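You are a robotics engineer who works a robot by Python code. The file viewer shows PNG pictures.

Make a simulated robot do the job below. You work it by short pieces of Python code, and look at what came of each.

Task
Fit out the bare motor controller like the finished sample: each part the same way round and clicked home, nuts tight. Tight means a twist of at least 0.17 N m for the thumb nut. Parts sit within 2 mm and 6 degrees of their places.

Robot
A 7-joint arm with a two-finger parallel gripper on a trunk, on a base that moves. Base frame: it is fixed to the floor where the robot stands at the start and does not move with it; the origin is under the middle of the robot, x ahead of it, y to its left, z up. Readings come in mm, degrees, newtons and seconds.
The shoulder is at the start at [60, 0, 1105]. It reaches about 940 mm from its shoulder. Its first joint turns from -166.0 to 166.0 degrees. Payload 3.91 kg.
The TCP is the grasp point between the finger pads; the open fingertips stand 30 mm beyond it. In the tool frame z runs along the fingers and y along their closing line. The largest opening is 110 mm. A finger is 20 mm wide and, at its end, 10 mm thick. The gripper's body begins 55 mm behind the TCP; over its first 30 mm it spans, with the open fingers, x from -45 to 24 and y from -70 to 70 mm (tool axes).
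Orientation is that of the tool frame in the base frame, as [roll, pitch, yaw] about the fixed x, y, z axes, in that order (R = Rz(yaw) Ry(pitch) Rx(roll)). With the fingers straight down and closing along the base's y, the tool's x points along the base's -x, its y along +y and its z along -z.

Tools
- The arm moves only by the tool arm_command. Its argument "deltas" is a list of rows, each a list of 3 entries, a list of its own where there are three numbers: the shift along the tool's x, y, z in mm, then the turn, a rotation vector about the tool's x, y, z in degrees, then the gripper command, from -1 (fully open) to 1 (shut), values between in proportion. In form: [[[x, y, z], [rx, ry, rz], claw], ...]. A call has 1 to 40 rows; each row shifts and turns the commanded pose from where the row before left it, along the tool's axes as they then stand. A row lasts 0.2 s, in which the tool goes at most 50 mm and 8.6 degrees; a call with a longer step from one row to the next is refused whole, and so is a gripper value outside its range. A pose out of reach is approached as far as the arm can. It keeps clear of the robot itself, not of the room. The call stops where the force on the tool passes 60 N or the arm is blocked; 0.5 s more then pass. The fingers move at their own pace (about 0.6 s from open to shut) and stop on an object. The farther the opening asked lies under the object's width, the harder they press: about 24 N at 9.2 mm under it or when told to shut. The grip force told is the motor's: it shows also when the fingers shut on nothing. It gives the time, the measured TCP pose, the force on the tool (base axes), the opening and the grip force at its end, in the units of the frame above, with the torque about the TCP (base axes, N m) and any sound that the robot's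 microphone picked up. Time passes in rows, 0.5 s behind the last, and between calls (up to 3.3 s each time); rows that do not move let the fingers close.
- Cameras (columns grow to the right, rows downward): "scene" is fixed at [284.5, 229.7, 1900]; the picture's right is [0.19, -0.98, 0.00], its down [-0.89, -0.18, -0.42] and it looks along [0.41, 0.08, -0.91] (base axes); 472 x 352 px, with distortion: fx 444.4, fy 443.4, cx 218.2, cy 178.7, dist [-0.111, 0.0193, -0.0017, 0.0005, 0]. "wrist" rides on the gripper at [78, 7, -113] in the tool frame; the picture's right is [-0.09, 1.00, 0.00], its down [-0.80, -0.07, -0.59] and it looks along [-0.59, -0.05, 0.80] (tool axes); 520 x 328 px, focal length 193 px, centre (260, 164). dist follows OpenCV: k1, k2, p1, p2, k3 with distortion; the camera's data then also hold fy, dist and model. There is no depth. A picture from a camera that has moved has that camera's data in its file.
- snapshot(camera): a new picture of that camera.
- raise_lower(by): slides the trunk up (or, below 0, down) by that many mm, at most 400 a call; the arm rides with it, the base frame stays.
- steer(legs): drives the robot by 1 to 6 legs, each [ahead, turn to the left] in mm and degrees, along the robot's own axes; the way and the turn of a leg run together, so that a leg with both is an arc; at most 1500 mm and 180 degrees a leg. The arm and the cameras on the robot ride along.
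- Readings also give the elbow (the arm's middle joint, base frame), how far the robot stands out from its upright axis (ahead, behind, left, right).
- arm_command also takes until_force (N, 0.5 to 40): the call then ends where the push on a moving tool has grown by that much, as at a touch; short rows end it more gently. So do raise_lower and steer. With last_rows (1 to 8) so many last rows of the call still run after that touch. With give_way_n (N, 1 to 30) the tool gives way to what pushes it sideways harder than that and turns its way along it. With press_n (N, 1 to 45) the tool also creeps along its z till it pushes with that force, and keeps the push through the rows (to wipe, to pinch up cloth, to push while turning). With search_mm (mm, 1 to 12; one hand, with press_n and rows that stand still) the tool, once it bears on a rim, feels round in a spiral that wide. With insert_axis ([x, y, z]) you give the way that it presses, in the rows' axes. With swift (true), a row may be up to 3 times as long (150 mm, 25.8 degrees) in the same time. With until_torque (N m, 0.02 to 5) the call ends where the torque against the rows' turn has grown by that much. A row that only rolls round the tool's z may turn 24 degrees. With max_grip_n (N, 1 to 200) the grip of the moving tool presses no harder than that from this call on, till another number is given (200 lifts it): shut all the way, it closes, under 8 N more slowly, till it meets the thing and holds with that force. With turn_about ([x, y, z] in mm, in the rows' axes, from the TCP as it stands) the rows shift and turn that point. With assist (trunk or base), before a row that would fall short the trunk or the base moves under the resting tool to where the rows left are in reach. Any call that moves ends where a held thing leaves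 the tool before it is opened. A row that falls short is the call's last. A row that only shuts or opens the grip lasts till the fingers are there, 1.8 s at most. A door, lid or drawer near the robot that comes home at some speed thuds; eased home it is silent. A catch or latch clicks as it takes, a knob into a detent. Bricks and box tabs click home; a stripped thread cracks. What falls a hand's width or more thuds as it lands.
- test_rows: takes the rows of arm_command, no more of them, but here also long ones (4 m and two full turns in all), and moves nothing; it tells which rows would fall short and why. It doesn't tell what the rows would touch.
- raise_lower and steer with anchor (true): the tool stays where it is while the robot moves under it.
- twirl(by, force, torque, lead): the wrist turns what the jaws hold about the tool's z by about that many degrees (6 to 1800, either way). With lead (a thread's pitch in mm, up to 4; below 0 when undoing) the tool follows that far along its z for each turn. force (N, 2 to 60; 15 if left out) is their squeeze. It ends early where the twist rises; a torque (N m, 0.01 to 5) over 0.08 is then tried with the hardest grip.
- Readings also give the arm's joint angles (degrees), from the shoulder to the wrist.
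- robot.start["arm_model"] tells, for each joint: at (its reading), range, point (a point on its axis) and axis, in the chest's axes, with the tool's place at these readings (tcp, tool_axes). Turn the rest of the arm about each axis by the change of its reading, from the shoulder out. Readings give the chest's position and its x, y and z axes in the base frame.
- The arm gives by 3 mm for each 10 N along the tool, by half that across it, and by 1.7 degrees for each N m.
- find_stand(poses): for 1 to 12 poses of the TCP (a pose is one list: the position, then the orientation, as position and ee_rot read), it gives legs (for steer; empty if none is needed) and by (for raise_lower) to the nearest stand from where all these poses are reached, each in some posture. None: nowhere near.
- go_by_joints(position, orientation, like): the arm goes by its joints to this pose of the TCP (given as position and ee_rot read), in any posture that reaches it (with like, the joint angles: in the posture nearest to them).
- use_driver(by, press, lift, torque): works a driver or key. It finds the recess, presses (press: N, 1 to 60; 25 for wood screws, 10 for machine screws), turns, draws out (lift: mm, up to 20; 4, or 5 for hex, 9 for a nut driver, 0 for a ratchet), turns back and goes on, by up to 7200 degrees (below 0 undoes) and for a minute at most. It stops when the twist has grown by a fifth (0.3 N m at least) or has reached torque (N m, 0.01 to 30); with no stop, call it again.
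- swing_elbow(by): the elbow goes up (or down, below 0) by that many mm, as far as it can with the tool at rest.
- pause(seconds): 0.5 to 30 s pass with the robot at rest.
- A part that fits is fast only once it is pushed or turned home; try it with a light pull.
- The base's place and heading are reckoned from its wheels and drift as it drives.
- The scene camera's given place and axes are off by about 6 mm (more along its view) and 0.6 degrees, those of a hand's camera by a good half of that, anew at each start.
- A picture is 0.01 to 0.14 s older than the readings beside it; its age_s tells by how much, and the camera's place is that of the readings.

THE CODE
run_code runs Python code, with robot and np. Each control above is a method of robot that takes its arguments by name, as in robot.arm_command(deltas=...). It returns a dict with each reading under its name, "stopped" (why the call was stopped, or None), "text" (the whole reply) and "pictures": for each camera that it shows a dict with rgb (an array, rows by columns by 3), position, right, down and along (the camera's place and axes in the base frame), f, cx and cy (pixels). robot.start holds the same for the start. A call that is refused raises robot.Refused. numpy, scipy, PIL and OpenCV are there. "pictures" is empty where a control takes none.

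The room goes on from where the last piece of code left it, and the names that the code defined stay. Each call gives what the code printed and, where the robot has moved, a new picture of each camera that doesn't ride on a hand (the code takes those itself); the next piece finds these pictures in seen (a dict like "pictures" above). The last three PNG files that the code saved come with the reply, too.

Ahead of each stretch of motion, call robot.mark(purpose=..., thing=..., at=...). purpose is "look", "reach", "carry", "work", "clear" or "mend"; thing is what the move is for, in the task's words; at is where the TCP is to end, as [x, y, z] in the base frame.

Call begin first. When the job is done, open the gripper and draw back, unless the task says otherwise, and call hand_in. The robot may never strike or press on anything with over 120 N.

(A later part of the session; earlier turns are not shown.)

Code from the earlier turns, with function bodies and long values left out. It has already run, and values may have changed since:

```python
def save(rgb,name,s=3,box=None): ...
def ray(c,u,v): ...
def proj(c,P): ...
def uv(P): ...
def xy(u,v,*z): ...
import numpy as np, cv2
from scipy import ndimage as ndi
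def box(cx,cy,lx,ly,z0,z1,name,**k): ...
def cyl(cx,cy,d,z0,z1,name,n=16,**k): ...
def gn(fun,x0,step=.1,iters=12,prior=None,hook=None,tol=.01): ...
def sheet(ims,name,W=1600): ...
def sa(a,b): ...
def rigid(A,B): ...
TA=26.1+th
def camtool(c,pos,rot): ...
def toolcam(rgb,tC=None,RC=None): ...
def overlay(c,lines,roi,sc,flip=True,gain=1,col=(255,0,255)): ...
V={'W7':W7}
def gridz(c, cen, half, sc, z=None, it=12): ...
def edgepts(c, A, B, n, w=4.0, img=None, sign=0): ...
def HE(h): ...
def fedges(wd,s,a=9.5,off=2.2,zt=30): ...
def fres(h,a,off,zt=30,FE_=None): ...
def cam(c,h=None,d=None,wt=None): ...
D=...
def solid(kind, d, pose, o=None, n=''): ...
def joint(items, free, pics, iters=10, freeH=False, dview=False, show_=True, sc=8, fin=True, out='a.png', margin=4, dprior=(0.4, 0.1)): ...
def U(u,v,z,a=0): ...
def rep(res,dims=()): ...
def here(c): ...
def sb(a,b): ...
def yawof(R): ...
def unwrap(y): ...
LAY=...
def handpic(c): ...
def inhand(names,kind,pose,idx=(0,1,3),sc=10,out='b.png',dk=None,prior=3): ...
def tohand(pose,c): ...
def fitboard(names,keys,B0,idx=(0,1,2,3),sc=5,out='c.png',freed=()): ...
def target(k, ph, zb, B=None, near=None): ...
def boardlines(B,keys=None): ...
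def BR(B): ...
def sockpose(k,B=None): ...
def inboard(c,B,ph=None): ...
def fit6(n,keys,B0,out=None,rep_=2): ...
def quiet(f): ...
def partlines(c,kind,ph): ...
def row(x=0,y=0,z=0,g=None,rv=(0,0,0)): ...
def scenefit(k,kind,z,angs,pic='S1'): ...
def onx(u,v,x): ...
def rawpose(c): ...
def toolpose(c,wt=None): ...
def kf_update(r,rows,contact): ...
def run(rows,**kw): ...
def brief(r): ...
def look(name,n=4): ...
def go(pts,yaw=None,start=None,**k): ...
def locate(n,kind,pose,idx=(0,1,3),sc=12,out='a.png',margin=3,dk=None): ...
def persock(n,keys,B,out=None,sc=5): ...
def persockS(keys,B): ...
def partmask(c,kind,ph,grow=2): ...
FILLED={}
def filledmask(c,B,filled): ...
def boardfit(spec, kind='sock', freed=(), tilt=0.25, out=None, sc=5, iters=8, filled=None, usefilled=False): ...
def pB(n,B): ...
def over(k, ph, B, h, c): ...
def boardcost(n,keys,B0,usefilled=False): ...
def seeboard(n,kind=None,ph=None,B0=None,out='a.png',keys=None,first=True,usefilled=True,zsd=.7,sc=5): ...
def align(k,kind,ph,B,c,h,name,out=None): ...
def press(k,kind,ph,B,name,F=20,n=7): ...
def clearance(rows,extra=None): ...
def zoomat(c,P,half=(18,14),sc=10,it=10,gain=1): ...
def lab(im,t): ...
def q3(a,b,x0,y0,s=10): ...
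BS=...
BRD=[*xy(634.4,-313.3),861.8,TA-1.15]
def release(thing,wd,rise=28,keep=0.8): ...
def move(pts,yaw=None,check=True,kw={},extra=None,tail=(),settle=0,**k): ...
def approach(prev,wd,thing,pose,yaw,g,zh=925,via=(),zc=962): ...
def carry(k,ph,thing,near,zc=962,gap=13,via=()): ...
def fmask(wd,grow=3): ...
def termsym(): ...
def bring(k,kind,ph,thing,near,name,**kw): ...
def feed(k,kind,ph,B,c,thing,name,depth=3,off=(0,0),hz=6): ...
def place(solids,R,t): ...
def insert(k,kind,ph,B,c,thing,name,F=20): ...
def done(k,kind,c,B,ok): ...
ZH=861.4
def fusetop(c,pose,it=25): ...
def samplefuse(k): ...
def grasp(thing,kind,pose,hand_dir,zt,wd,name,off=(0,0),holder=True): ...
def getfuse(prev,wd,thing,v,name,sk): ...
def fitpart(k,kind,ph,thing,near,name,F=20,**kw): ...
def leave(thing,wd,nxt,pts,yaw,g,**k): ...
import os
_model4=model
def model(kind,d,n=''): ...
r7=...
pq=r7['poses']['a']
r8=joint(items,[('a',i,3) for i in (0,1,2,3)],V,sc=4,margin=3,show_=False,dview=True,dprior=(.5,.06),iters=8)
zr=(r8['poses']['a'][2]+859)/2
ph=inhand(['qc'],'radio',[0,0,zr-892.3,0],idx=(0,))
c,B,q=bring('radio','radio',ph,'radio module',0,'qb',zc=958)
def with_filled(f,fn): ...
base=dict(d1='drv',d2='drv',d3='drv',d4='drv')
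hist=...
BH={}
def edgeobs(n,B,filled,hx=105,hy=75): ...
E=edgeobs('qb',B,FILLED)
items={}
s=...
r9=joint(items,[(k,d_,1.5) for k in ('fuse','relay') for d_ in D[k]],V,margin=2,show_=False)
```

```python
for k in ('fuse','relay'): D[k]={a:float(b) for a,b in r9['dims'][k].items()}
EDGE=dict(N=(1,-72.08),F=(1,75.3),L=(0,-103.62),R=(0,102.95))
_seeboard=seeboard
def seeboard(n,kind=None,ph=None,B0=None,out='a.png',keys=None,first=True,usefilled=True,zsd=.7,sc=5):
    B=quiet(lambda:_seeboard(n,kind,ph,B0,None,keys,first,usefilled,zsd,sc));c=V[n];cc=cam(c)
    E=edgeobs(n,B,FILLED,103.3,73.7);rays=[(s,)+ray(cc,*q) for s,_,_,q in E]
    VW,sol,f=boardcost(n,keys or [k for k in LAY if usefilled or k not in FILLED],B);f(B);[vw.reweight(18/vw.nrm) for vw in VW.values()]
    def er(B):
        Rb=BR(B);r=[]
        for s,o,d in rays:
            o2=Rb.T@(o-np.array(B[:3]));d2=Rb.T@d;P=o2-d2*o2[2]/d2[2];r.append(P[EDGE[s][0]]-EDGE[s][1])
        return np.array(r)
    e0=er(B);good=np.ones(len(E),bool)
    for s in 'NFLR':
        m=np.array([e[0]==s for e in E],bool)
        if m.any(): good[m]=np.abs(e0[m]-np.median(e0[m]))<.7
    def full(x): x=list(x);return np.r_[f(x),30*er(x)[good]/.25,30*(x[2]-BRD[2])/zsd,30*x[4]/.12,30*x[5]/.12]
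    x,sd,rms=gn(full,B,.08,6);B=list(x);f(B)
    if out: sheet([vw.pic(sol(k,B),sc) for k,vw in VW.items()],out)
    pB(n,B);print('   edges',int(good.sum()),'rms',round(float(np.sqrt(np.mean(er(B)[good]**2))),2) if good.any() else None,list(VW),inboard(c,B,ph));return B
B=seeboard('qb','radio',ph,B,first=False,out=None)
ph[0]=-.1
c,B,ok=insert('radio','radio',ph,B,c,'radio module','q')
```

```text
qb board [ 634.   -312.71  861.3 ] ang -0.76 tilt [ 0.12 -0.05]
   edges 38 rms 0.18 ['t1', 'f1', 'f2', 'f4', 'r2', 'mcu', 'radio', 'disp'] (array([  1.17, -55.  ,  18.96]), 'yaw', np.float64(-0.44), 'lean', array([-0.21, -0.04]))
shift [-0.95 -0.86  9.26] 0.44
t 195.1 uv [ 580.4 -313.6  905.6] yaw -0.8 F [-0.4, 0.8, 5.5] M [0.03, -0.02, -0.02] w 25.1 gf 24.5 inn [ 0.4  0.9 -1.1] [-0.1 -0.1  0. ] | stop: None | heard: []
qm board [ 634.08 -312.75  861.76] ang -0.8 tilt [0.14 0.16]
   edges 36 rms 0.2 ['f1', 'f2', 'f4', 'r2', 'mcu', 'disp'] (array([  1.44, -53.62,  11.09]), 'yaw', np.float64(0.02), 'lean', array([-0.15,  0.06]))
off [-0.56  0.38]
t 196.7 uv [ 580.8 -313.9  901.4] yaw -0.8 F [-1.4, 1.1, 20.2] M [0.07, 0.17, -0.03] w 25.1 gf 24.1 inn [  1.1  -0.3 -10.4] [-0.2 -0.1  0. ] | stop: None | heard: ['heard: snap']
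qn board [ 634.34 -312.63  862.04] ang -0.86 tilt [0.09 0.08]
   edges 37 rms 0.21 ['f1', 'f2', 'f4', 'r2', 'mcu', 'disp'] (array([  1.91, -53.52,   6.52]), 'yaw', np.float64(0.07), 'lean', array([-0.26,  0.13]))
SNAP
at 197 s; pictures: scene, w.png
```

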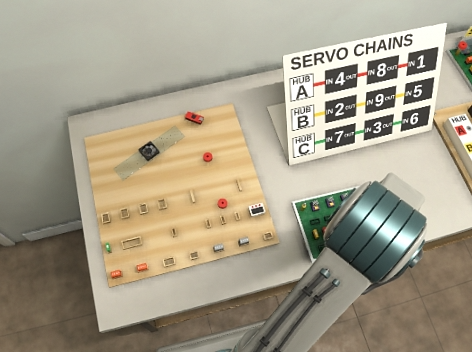

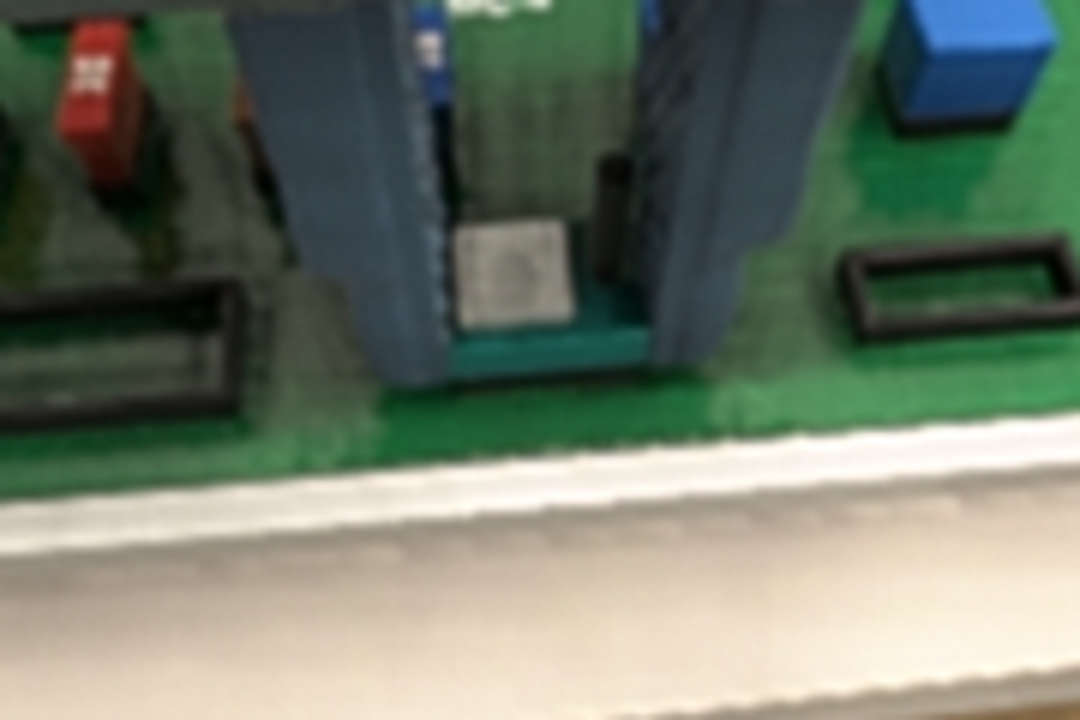

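```python
def getterm(prev,wd,thing,v,name,zc=960):
    pt=[*xy(647.3,v),ZH,TA]
    r=approach(prev,wd,thing,pt,-90,28,zh=923,zc=zc)
    c=look(name+'h',6);save(c['rgb'][::-1,::-1],'w.png',3,(70,120,450,328))
    pt=locate(name+'h','termH',pt,dk='term',out='a.png');pt[3]=TA+.5*(pt[3]-TA)
    return pt
pt=getterm('radio module',32,'orange terminal block',190.5,'t4',zc=972)
ph,p0=grasp('orange terminal block','term',pt,90,5,23,'t4c')
```

```text
t 197.6 uv [ 581.  -314.1  901.4] yaw -0.7 F [0.5, -0.3, 0.2] M [-0.01, 0.05, -0.04] w 31.9 gf 0.0 inn [ 0.3  0.3 -0.4] [-0.1 -0.2 -0. ] | stop: None | heard: []
t 201.3 uv [646.8 190.9 923.8] yaw -89.9 F [-0.5, -0.3, -0.9] M [0.02, -0.01, 0.0] w 28.0 gf 0.1 inn [-0.7  0.2  0.9] [-0.2 -0.1 -0.1] | stop: None | heard: []
located termH [646.9 187.3 861.4] ang -3.3 sd [0.05, 0.06, 0.41] rms 7.0
t 202.8 uv [646.6 186.7 896.3] yaw -91.6 F [0.4, 0.4, 1.0] M [-0.02, -0.04, 0.0] w 10.9 gf 24.5 inn [-0.  -1.4 -0.3] [ 0.1 -0.1 -0.1] | stop: None | heard: []
predicted in hand [ -0.63   0.31 -34.87  89.97]
in hand ['t4c'] [ -0.63  -0.   -34.87  90.  ] [0.05] 6.3
at 203 s; pictures: scene, w.png, a.png, b.png
```

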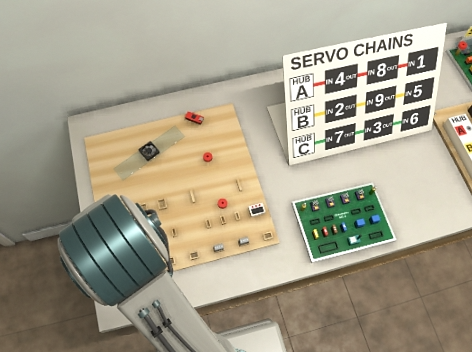

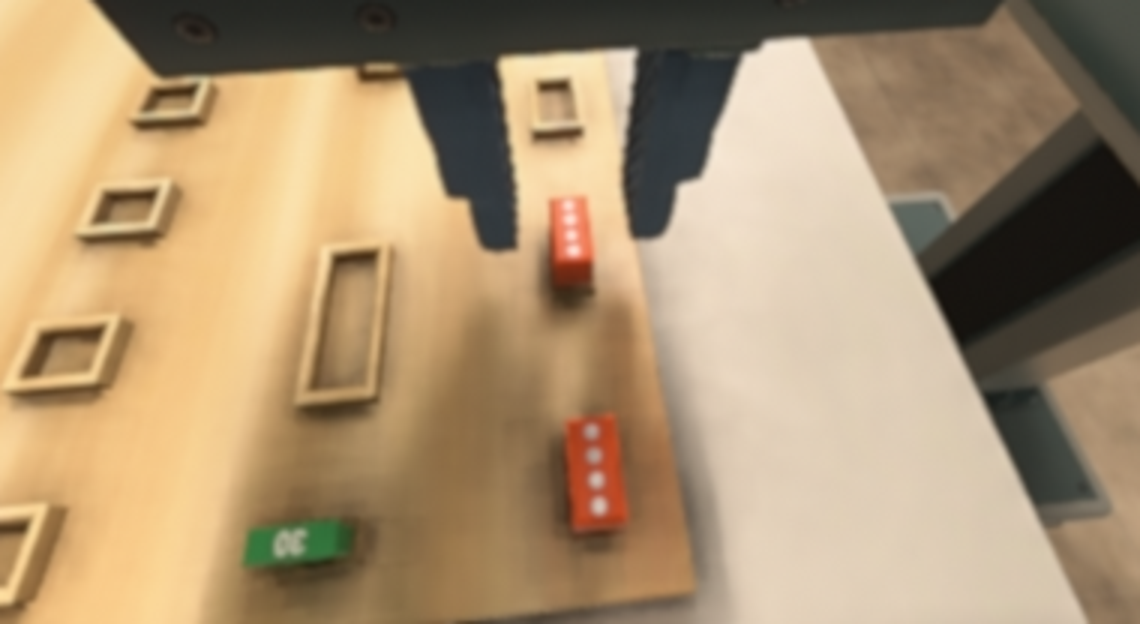

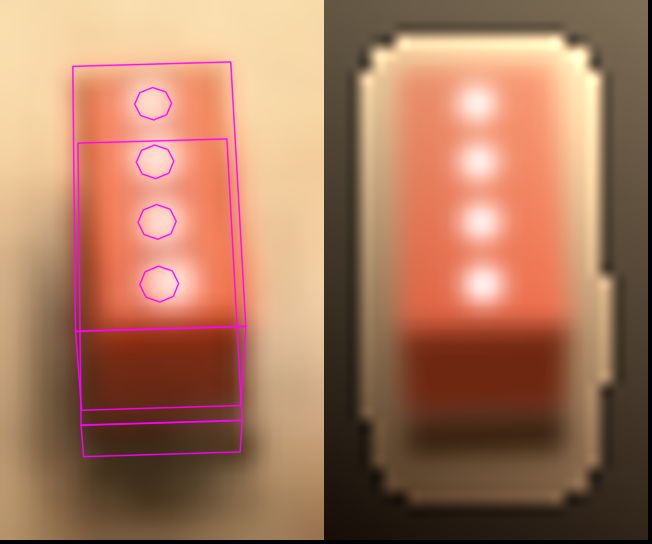

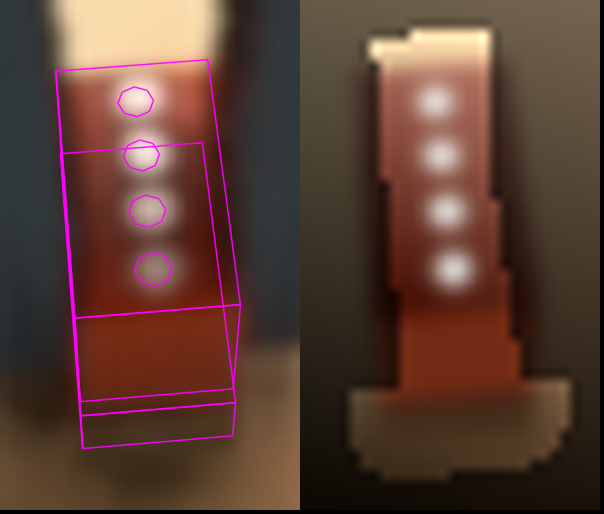

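```python
D['term'].update(ly=11.4,t=15.1)
ph[0]=-.85
c,B,ok=fitpart('t4','term',ph,'orange terminal block',-90,'t4',zc=958)
os.remove('b.png')
```

```text
t 206.9 uv [ 647.4 -386.4  915.1] yaw -91.1 F [-0.5, 0.5, -0.4] M [-0.01, 0.01, 0.0] w 10.9 gf 23.7 inn [-1.4 -1.3 -0.7] [0.2 0.1 0.1] | stop: None | heard: []
t4b board [ 634.83 -313.33  861.78] ang -1.1 tilt [0.32 0.22]
   edges 20 rms 0.48 ['d3', 'd4', 't3', 't4', 'f4', 'r1', 'r2', 'radio', 'disp'] (array([71.86, 14.05, 18.61]), 'yaw', np.float64(-89.96), 'lean', array([ 0.17, -0.42]))
in hand ['t4b'] [ -1.92  -0.   -34.87  90.  ] [0.07] 6.8
shift [-0.45  2.07  8.89] -0.04
t 208.2 uv [ 649.4 -386.8  906.2] yaw -91.1 F [0.0, -0.9, -0.5] M [-0.01, -0.02, -0.02] w 10.9 gf 23.6 inn [-0.3  0.1  0. ] [ 0.1 -0.   0. ] | stop: None | heard: []
t4m board [ 634.61 -313.61  861.88] ang -1.15 tilt [0.31 0.19]
   edges 20 rms 0.51 ['d3', 'd4', 't3', 'f4', 'r1', 'r2', 'radio', 'disp'] (array([71.58, 16.2 ,  9.58]), 'yaw', np.float64(-89.96), 'lean', array([ 0.15, -0.47]))
off [-0.42  0.2 ]
t 209.7 uv [ 648.7 -386.7  902.2] yaw -91.1 F [-2.0, 0.6, 18.9] M [0.13, 0.12, 0.05] w 10.9 gf 24.0 inn [ -0.7  -0.5 -11.9] [-0.2  0.1 -0. ] | stop: None | heard: ['heard: snap']
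t4n board [ 634.22 -313.04  861.78] ang -1.14 tilt [0.29 0.15]
   edges 20 rms 0.52 ['d3', 'd4', 't3', 'f4', 'r1', 'r2', 'radio', 'disp'] (array([72.02, 16.  ,  5.71]), 'yaw', np.float64(-89.93), 'lean', array([ 0.04, -0.26]))
SNAP
at 210 s; pictures: scene, a.png, w.png
```

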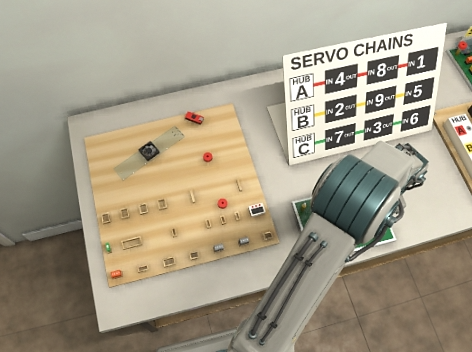

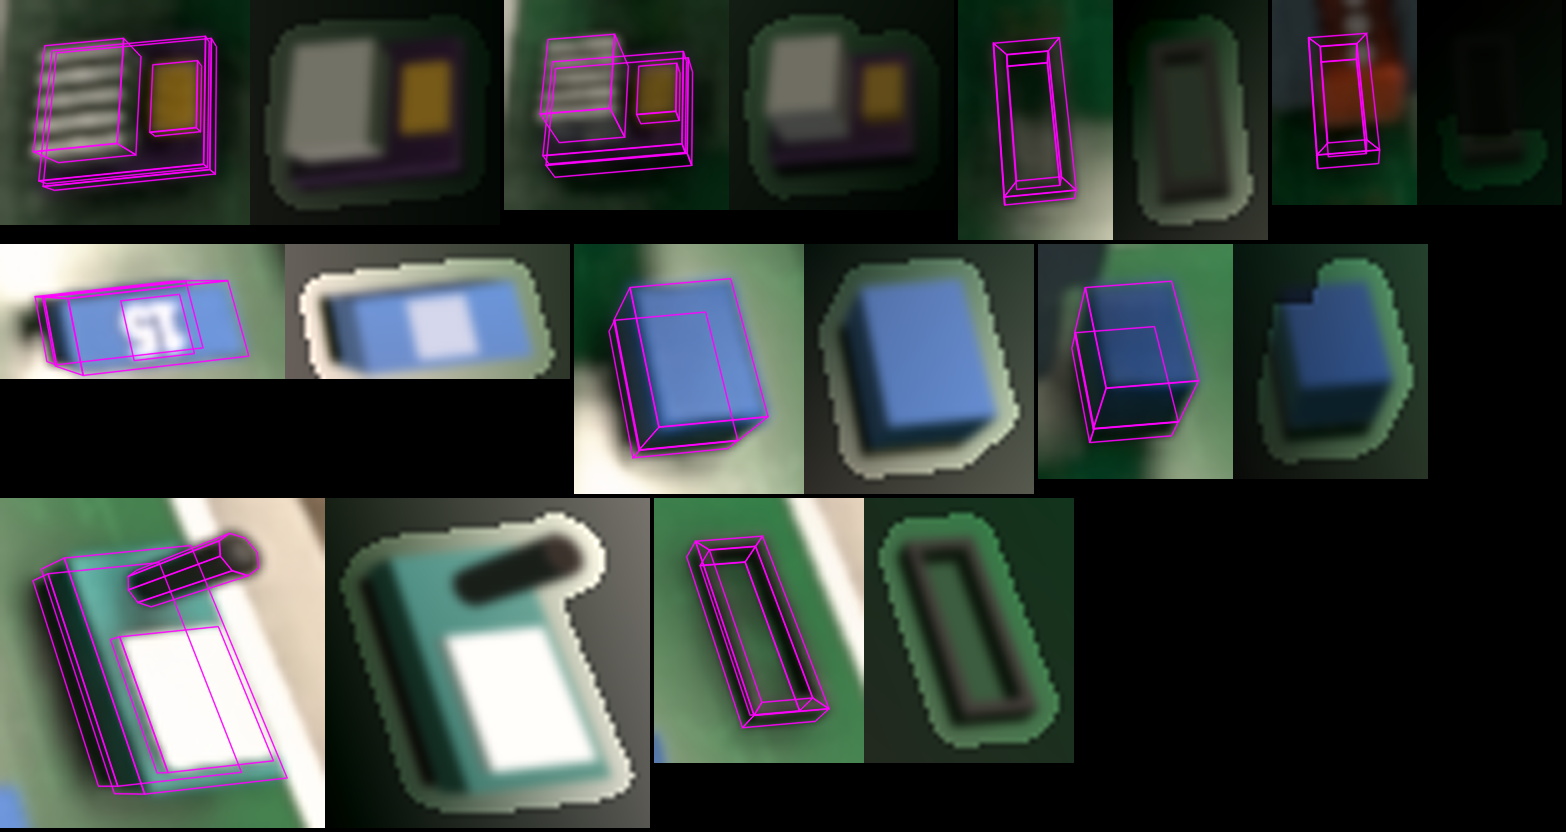

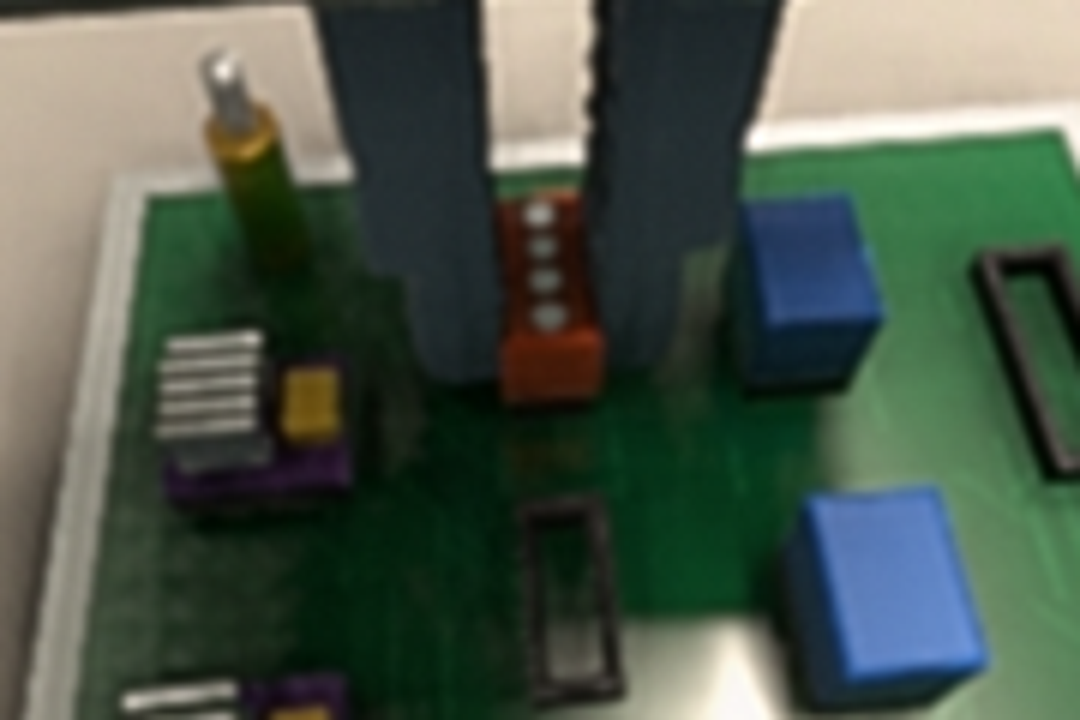

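```python
import inspect
pt=getterm('orange terminal block',18,'grey terminal block',-59,'t3');print(pt,uv(pt))
```

```text
t 210.7 uv [ 649.  -387.   902.1] yaw -91.1 F [0.7, -0.1, 0.7] M [0.04, 0.03, -0.01] w 17.8 gf 0.0 inn [ 0.1 -0.2 -0.7] [-0.1 -0.2 -0.1] | stop: None | heard: []
t 213.3 uv [647.6 -57.7 923.8] yaw -90.0 F [0.4, -0.5, 0.0] M [0.01, -0.01, 0.02] w 28.0 gf 0.0 inn [-0.5  1.9  1.1] [-0.2 -0.2  0.1] | stop: None | heard: []
located termH [648.4 -60.1 861.4] ang 1.0 sd [0.04, 0.05, 0.24] rms 5.9
[np.float64(610.7988146513384), np.float64(225.7107772228816), 861.4, np.float64(26.096628382171787)] [648.4 -60.1 861.4  26.1]
at 213 s; pictures: scene, w.png, a.png
```

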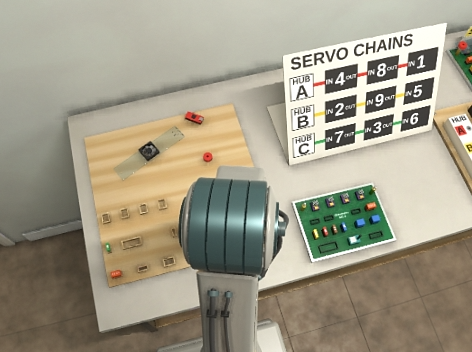

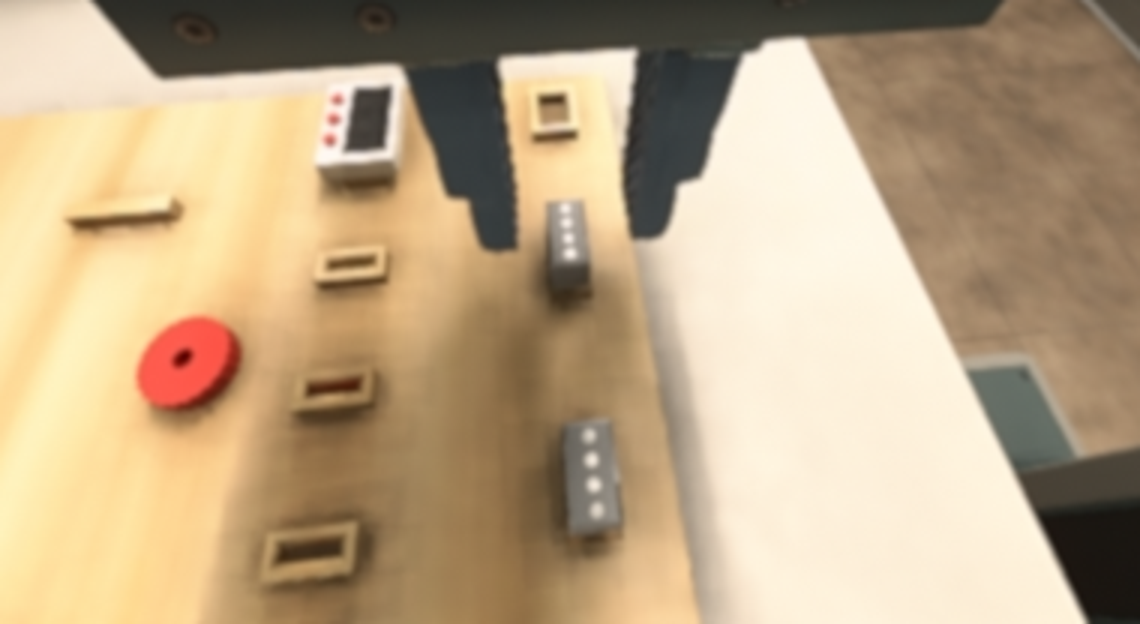

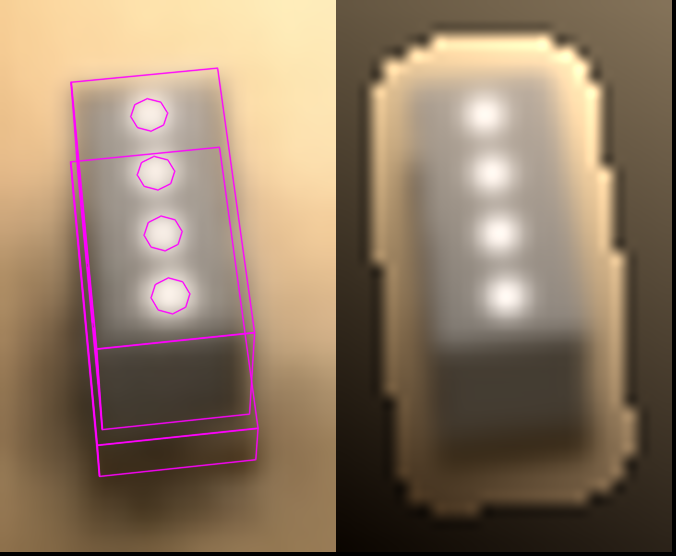

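```python
ph,p0=grasp('grey terminal block','term',pt,90,5,23,'t3c');print(ph)
```

```text
t 214.7 uv [648.1 -60.4 896. ] yaw -89.5 F [-0.3, 0.3, 0.0] M [0.0, -0.02, -0.01] w 11.0 gf 24.4 inn [-0.4 -0.8 -0.9] [ 0.3 -0.   0. ] | stop: None | heard: []
predicted in hand [ -0.24   0.38 -34.58  90.  ]
in hand ['t3c'] [ -0.21  -0.   -34.58  90.  ] [0.08] 6.0
[np.float64(-0.2134951356554594), np.float64(-0.0), np.float64(-34.58309243253887), 90]
at 215 s; pictures: scene, b.png
```

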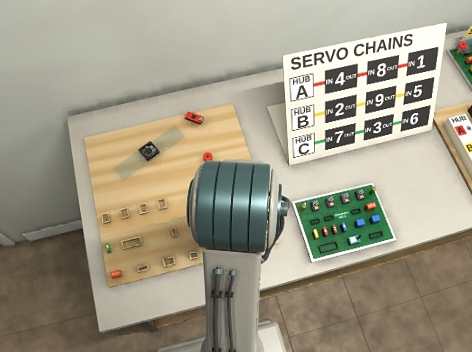

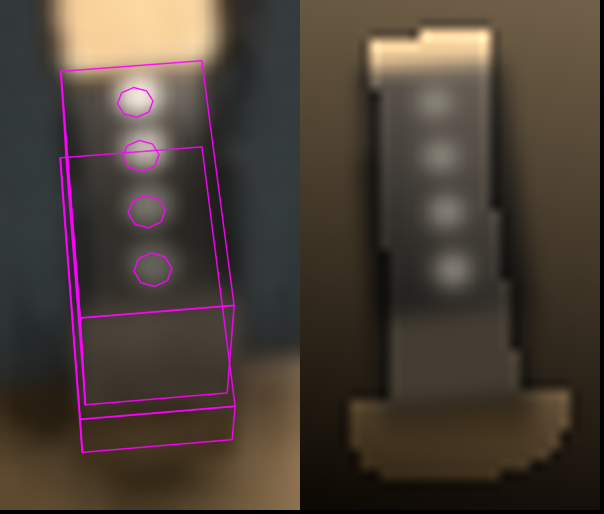

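```python
c,B,ok=fitpart('t3','term',ph,'grey terminal block',-90,'t3',zc=958)
```

```text
t 217.7 uv [ 650.4 -349.9  915.1] yaw -91.0 F [-0.1, -0.4, 0.2] M [-0.02, 0.01, 0.0] w 11.0 gf 24.0 inn [ 1.4 -0.1 -0.3] [ 0.1  0.2 -0. ] | stop: None | heard: []
t3b board [ 634.48 -312.86  862.32] ang -1.2 tilt [0.22 0.14]
   edges 18 rms 0.43 ['d2', 'd3', 'd4', 't2', 't3', 't4', 'f3', 'f4', 'r1', 'radio', 'disp'] (array([36.37, 16.69, 18.27]), 'yaw', np.float64(-89.82), 'lean', array([ 0.03, -0.29]))
in hand ['t3b'] [  0.44  -0.   -34.58  90.  ] [0.08] 5.3
shift [ 0.63 -0.61  8.57] -0.18
t 218.9 uv [ 649.7 -349.6  906.7] yaw -91.1 F [-0.3, 0.5, -1.1] M [0.01, 0.0, 0.02] w 11.0 gf 24.0 inn [ 0.2 -0.7  0.3] [ 0.1  0.1 -0.2] | stop: None | heard: []
t3m board [ 634.62 -312.7   862.16] ang -1.31 tilt [0.16 0.09]
   edges 18 rms 0.46 ['d2', 'd3', 'd4', 't2', 't4', 'f3', 'f4', 'r1', 'radio', 'disp'] (array([36.42, 15.89,  9.96]), 'yaw', np.float64(-89.83), 'lean', array([-0.06, -0.27]))
off [ 0.42 -0.11]
t 220.4 uv [ 649.6 -350.   903.2] yaw -91.1 F [-2.7, -0.6, 18.1] M [0.0, 0.04, 0.0] w 11.0 gf 23.8 inn [  0.9  -0.6 -11.1] [-0.1 -0.2 -0.2] | stop: None | heard: ['heard: snap']
t3n board [ 634.49 -312.99  862.64] ang -1.17 tilt [0.04 0.08]
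   edges 16 rms 0.49 ['d2', 'd3', 'd4', 't2', 't4', 'f3', 'f4', 'r1', 'radio', 'disp'] (array([36.68, 15.85,  6.03]), 'yaw', np.float64(-89.82), 'lean', array([ 0.1 , -0.08]))
SNAP
at 220 s; pictures: scene, a.png, b.png, w.png
```

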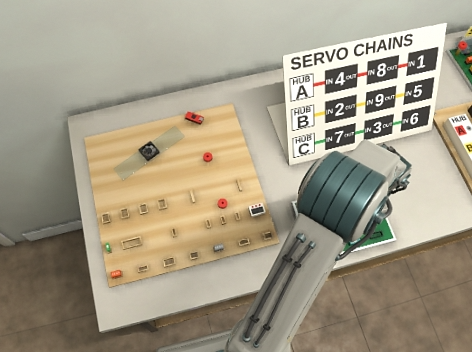

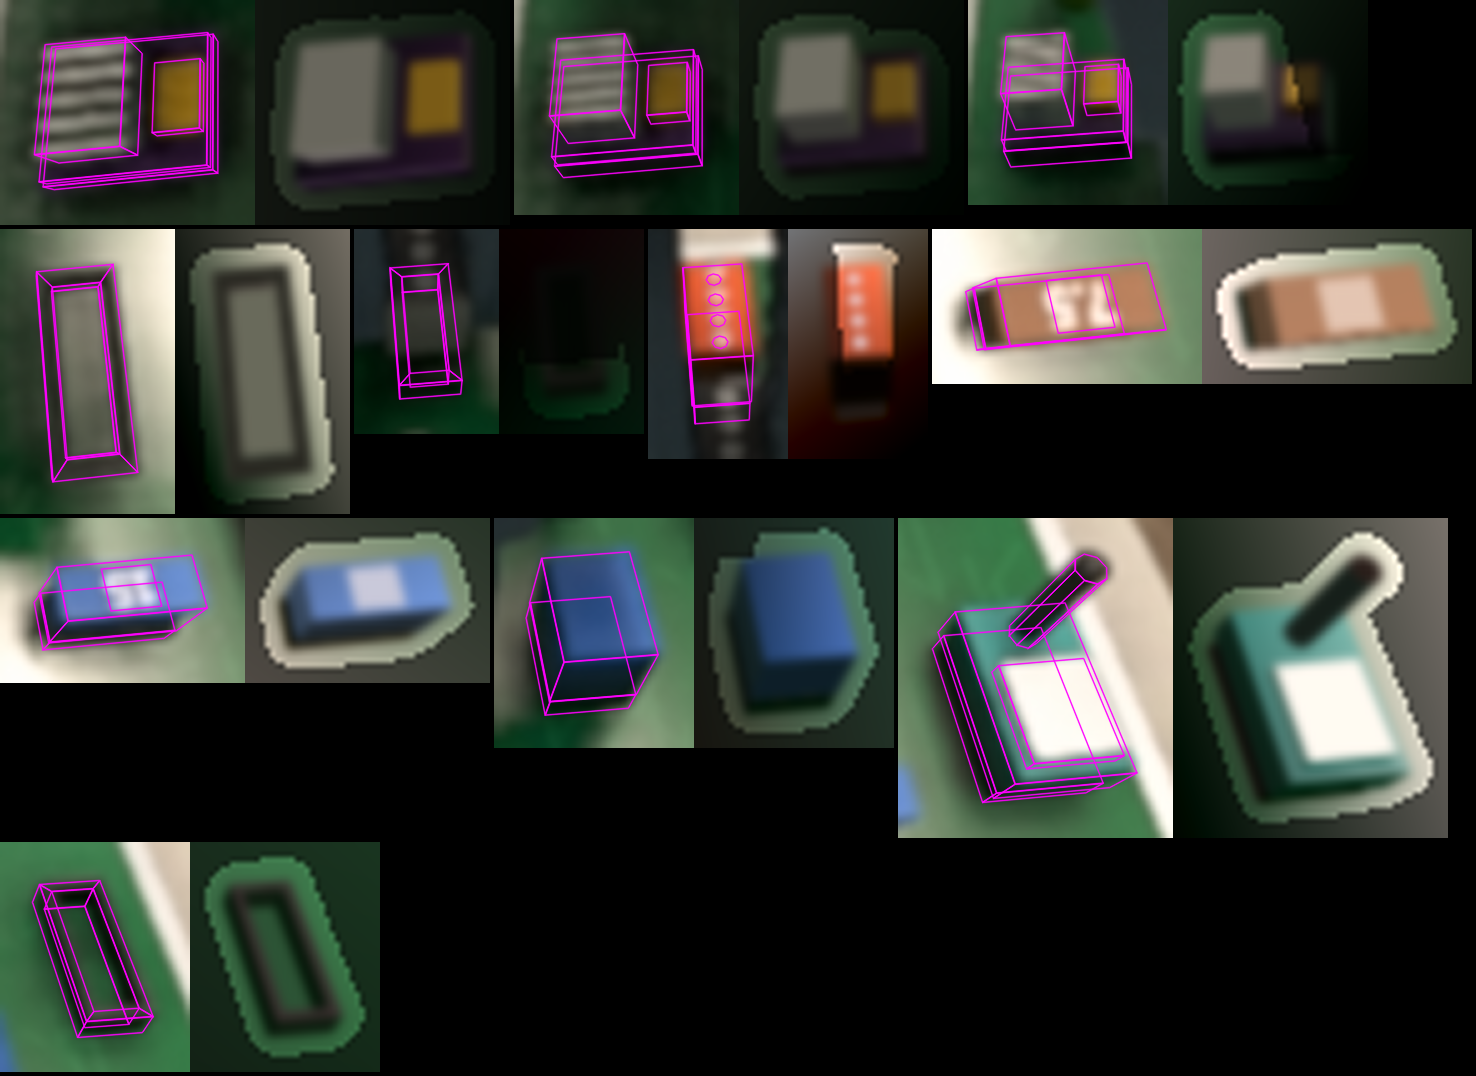

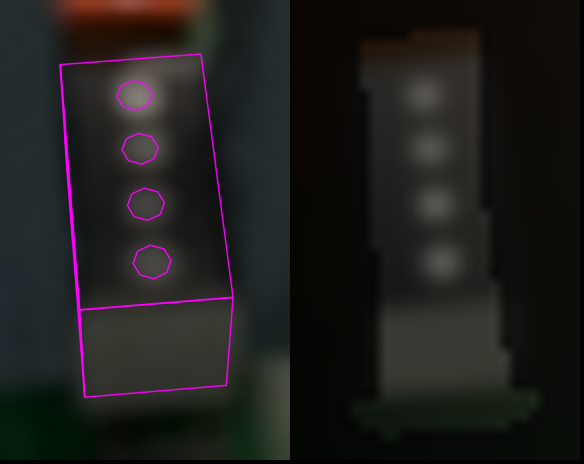

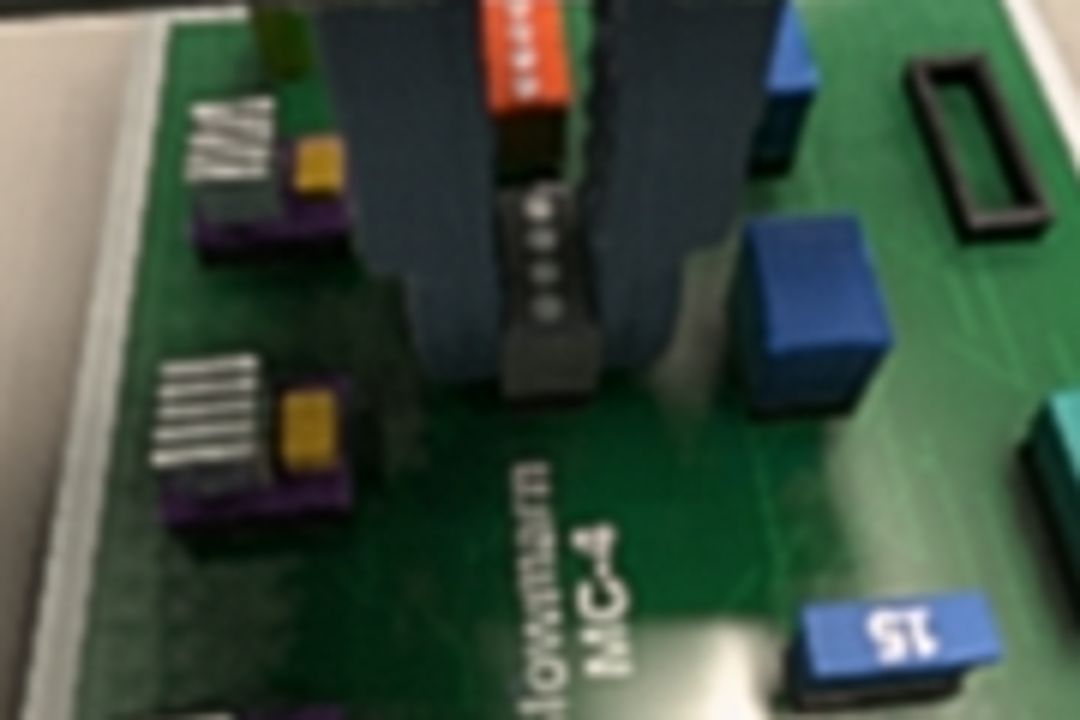

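```python
pt=getterm('grey terminal block',18,'second grey terminal block',2.2,'t2');print(pt,uv(pt))
assert abs(uv(pt)[0]-647.5)<3.5 and abs(uv(pt)[1]-2.5)<3.5
ph,p0=grasp('second grey terminal block','term',pt,90,5,23,'t2c');print(ph)
```

```text
t 221.4 uv [ 650.6 -349.6  902.6] yaw -91.1 F [-0.5, 0.3, 0.3] M [-0.01, 0.0, 0.0] w 17.8 gf 0.0 inn [ 0.8  1.8 -1.5] [-0.1 -0.2 -0.1] | stop: None | heard: []
t 224.2 uv [647.2   2.7 922.2] yaw -90.0 F [-0.2, 0.3, 0.3] M [0.0, 0.02, 0.02] w 27.9 gf 0.1 inn [-0.4  0.5 -1.2] [-0.3 -0.1  0.1] | stop: None | heard: []
located termH [647.4   2.7 861.4] ang 0.6 sd [0.04, 0.04, 0.21] rms 5.7
[np.float64(582.7658447142865), np.float64(281.90099749724374), 861.4, np.float64(25.874632571564156)] [647.4   2.7 861.4  25.9]
t 225.5 uv [647.4   3.  896. ] yaw -89.7 F [0.4, -0.7, 0.3] M [0.01, -0.01, 0.0] w 10.8 gf 24.1 inn [-0.4  0.7 -0.9] [ 0.2  0.1 -0. ] | stop: None | heard: []
predicted in hand [ 3.900e-01  5.000e-02 -3.458e+01  8.999e+01]
in hand ['t2c'] [-2.000e-02 -0.000e+00 -3.458e+01  9.000e+01] [0.07] 6.6
[np.float64(-0.016813355977694993), np.float64(-0.0), np.float64(-34.58176780211474), 90]
at 226 s; pictures: scene, w.png, a.png, b.png
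```

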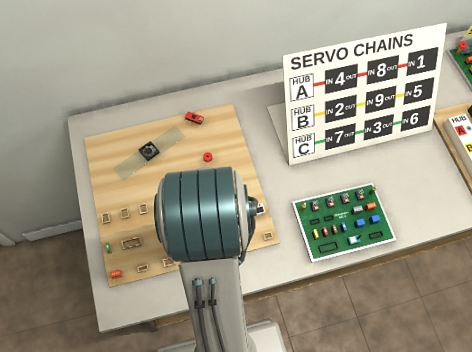

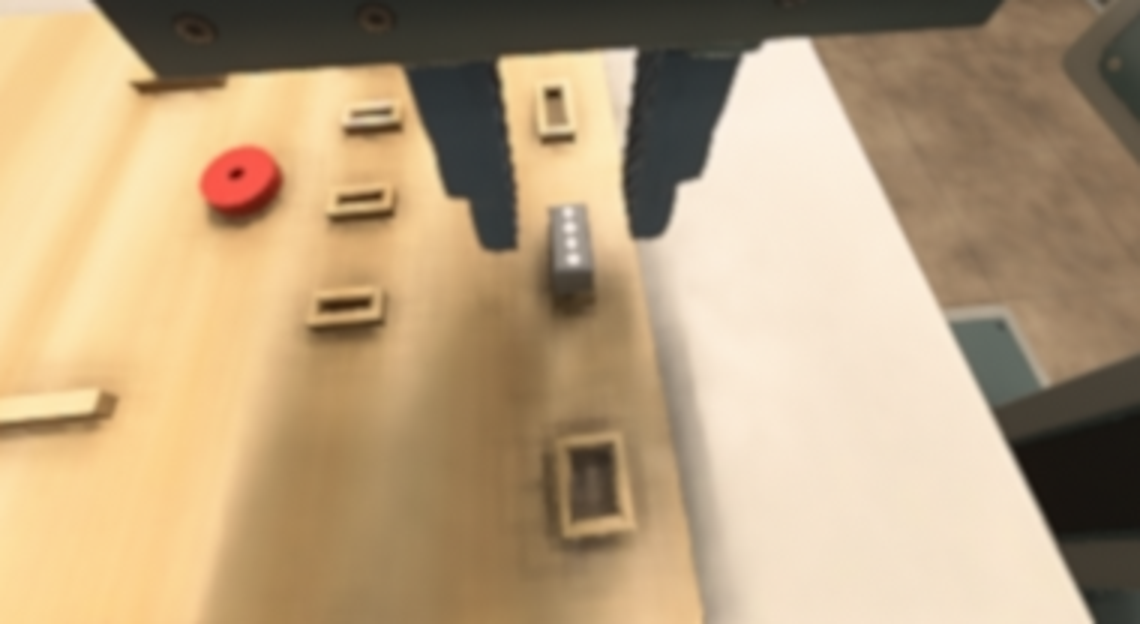

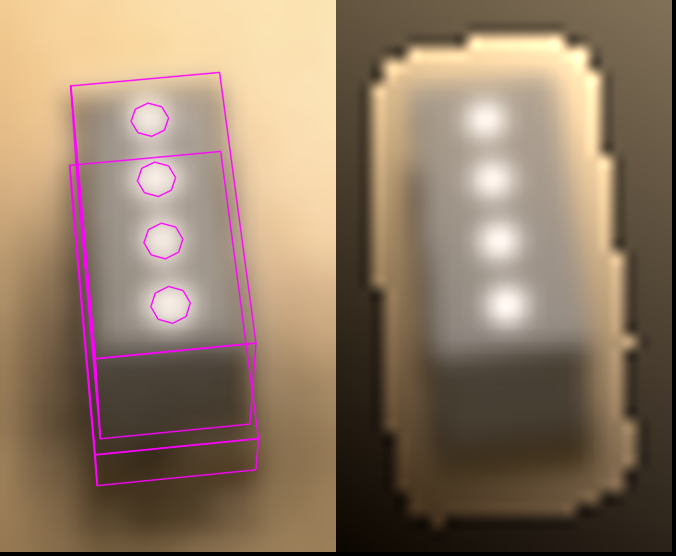

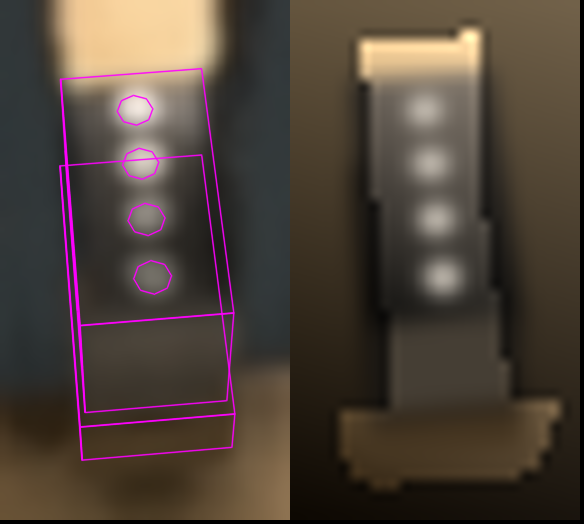

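```python
c,B,ok=fitpart('t2','term',ph,'second grey terminal block',-90,'t2',zc=958)
```

```text
t 228.4 uv [ 651.3 -278.3  915.4] yaw -91.1 F [-0.4, -0.4, 1.0] M [0.03, -0.01, -0.02] w 10.8 gf 23.4 inn [ 1.1 -1.2  0.1] [-0.1 -0.1  0. ] | stop: None | heard: []
t2b board [ 635.52 -312.77  861.87] ang -0.84 tilt [0.02 0.08]
   edges 30 rms 0.45 ['d1', 'd2', 'd3', 't1', 't2', 'f1', 'f2', 'f3', 'f4', 'mcu', 'radio'] (array([-34.67,  15.34,  18.93]), 'yaw', np.float64(-90.25), 'lean', array([0.13, 0.05]))
in hand ['t2b'] [-8.000e-02 -0.000e+00 -3.458e+01  9.000e+01] [0.08] 5.9
shift [1.35 0.65 9.22] 0.25
t 229.5 uv [ 651.7 -276.8  906.3] yaw -90.9 F [-1.8, -1.7, -0.1] M [-0.05, 0.07, 0.01] w 10.8 gf 24.2 inn [-0.8  0.1  0.2] [ 0.1 -0.   0.2] | stop: None | heard: []
t2m board [ 635.26 -312.66  861.28] ang -0.72 tilt [0.09 0.  ]
   edges 29 rms 0.47 ['d1', 'd2', 'd3', 't1', 'f1', 'f2', 'f3', 'f4', 'mcu', 'radio'] (array([-36.07,  16.03,  10.42]), 'yaw', np.float64(-90.2), 'lean', array([ 0.06, -0.06]))
off [-0.07  0.03]
t 231.0 uv [ 651.2 -276.6  903.4] yaw -90.9 F [-2.3, 1.2, 18.9] M [0.04, 0.15, -0.02] w 10.8 gf 24.2 inn [  0.2   0.  -10.9] [-0.1 -0.1  0.2] | stop: None | heard: ['heard: snap']
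t2n board [ 634.91 -312.16  861.69] ang -0.91 tilt [0.11 0.02]
   edges 29 rms 0.47 ['d1', 'd2', 'd3', 't1', 'f1', 'f2', 'f3', 'f4', 'mcu', 'radio'] (array([-35.76,  15.85,   7.04]), 'yaw', np.float64(-90.16), 'lean', array([0.14, 0.07]))
SNAP
at 231 s; pictures: scene, a.png, b.png, w.png
```

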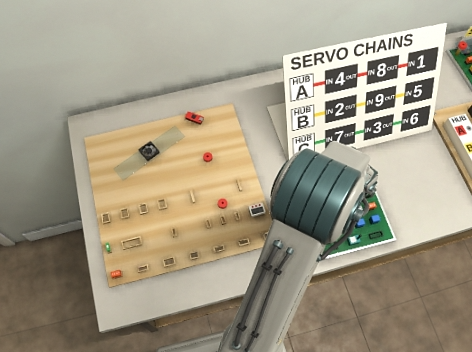

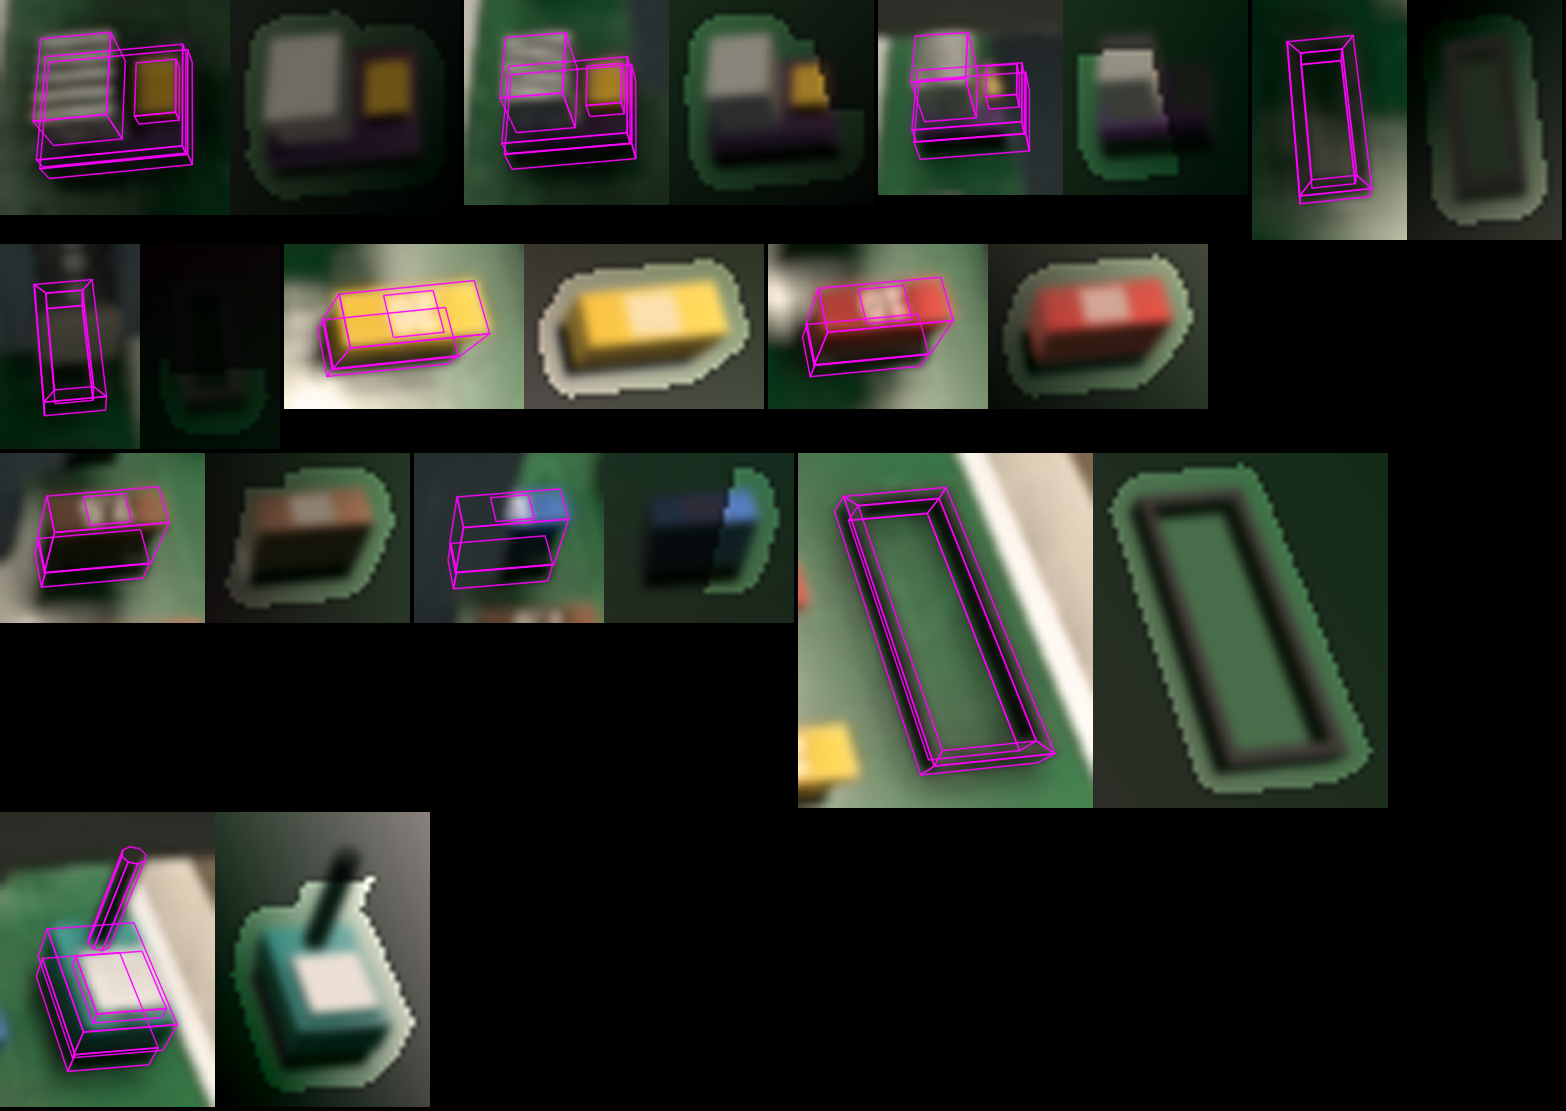

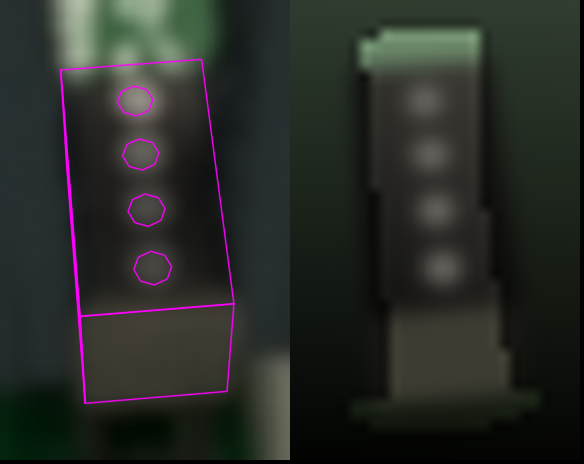

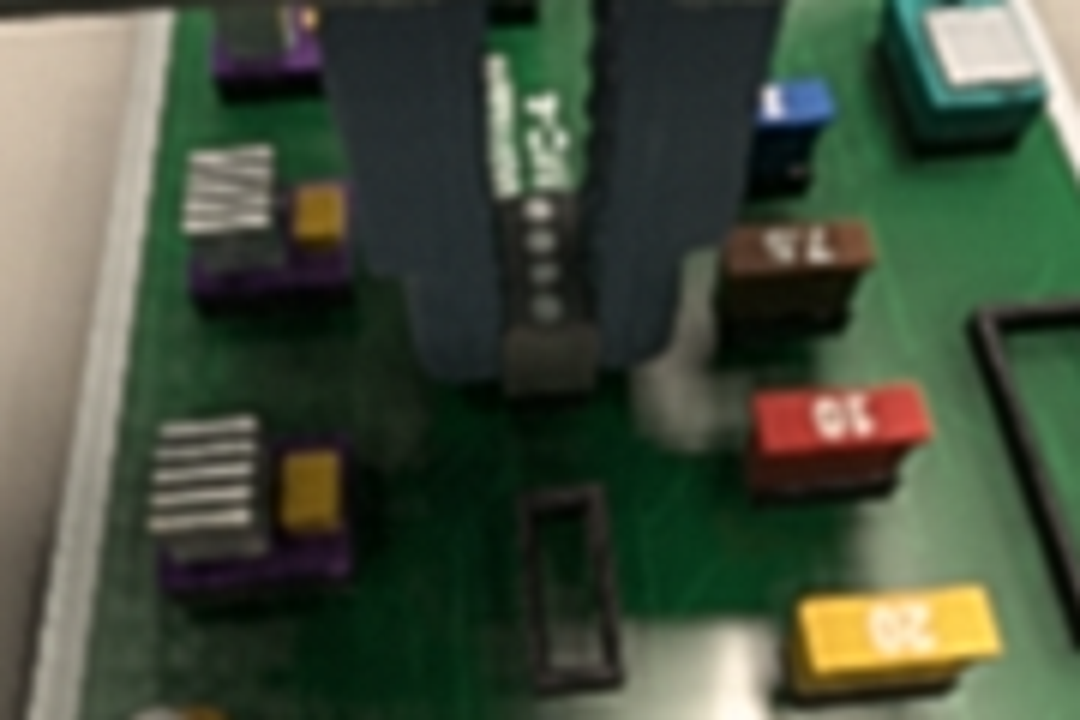

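```python
pt=getterm('second grey terminal block',18,'second orange terminal block',250.5,'t1');print(pt,uv(pt))
```

```text
t 232.0 uv [ 651.4 -276.8  903.5] yaw -90.9 F [-0.1, 0.5, -0.6] M [0.0, -0.01, -0.03] w 17.8 gf 0.1 inn [-0.2  0.2 -0.2] [-0.1 -0.1  0.1] | stop: None | heard: []
t 235.7 uv [646.6 251.3 924.3] yaw -90.1 F [-0.2, 0.5, -0.2] M [0.0, -0.01, 0.01] w 28.1 gf 0.1 inn [-1.3  0.5  1.7] [ 0.  -0.   0.2] | stop: None | heard: []
located termH [646.6 250.2 861.4] ang 0.7 sd [0.04, 0.06, 0.27] rms 6.8
[np.float64(475.14992546666053), np.float64(504.84150611729433), 861.4, np.float64(25.908895342024344)] [646.6 250.2 861.4  25.9]
at 236 s; pictures: scene, w.png, a.png
```

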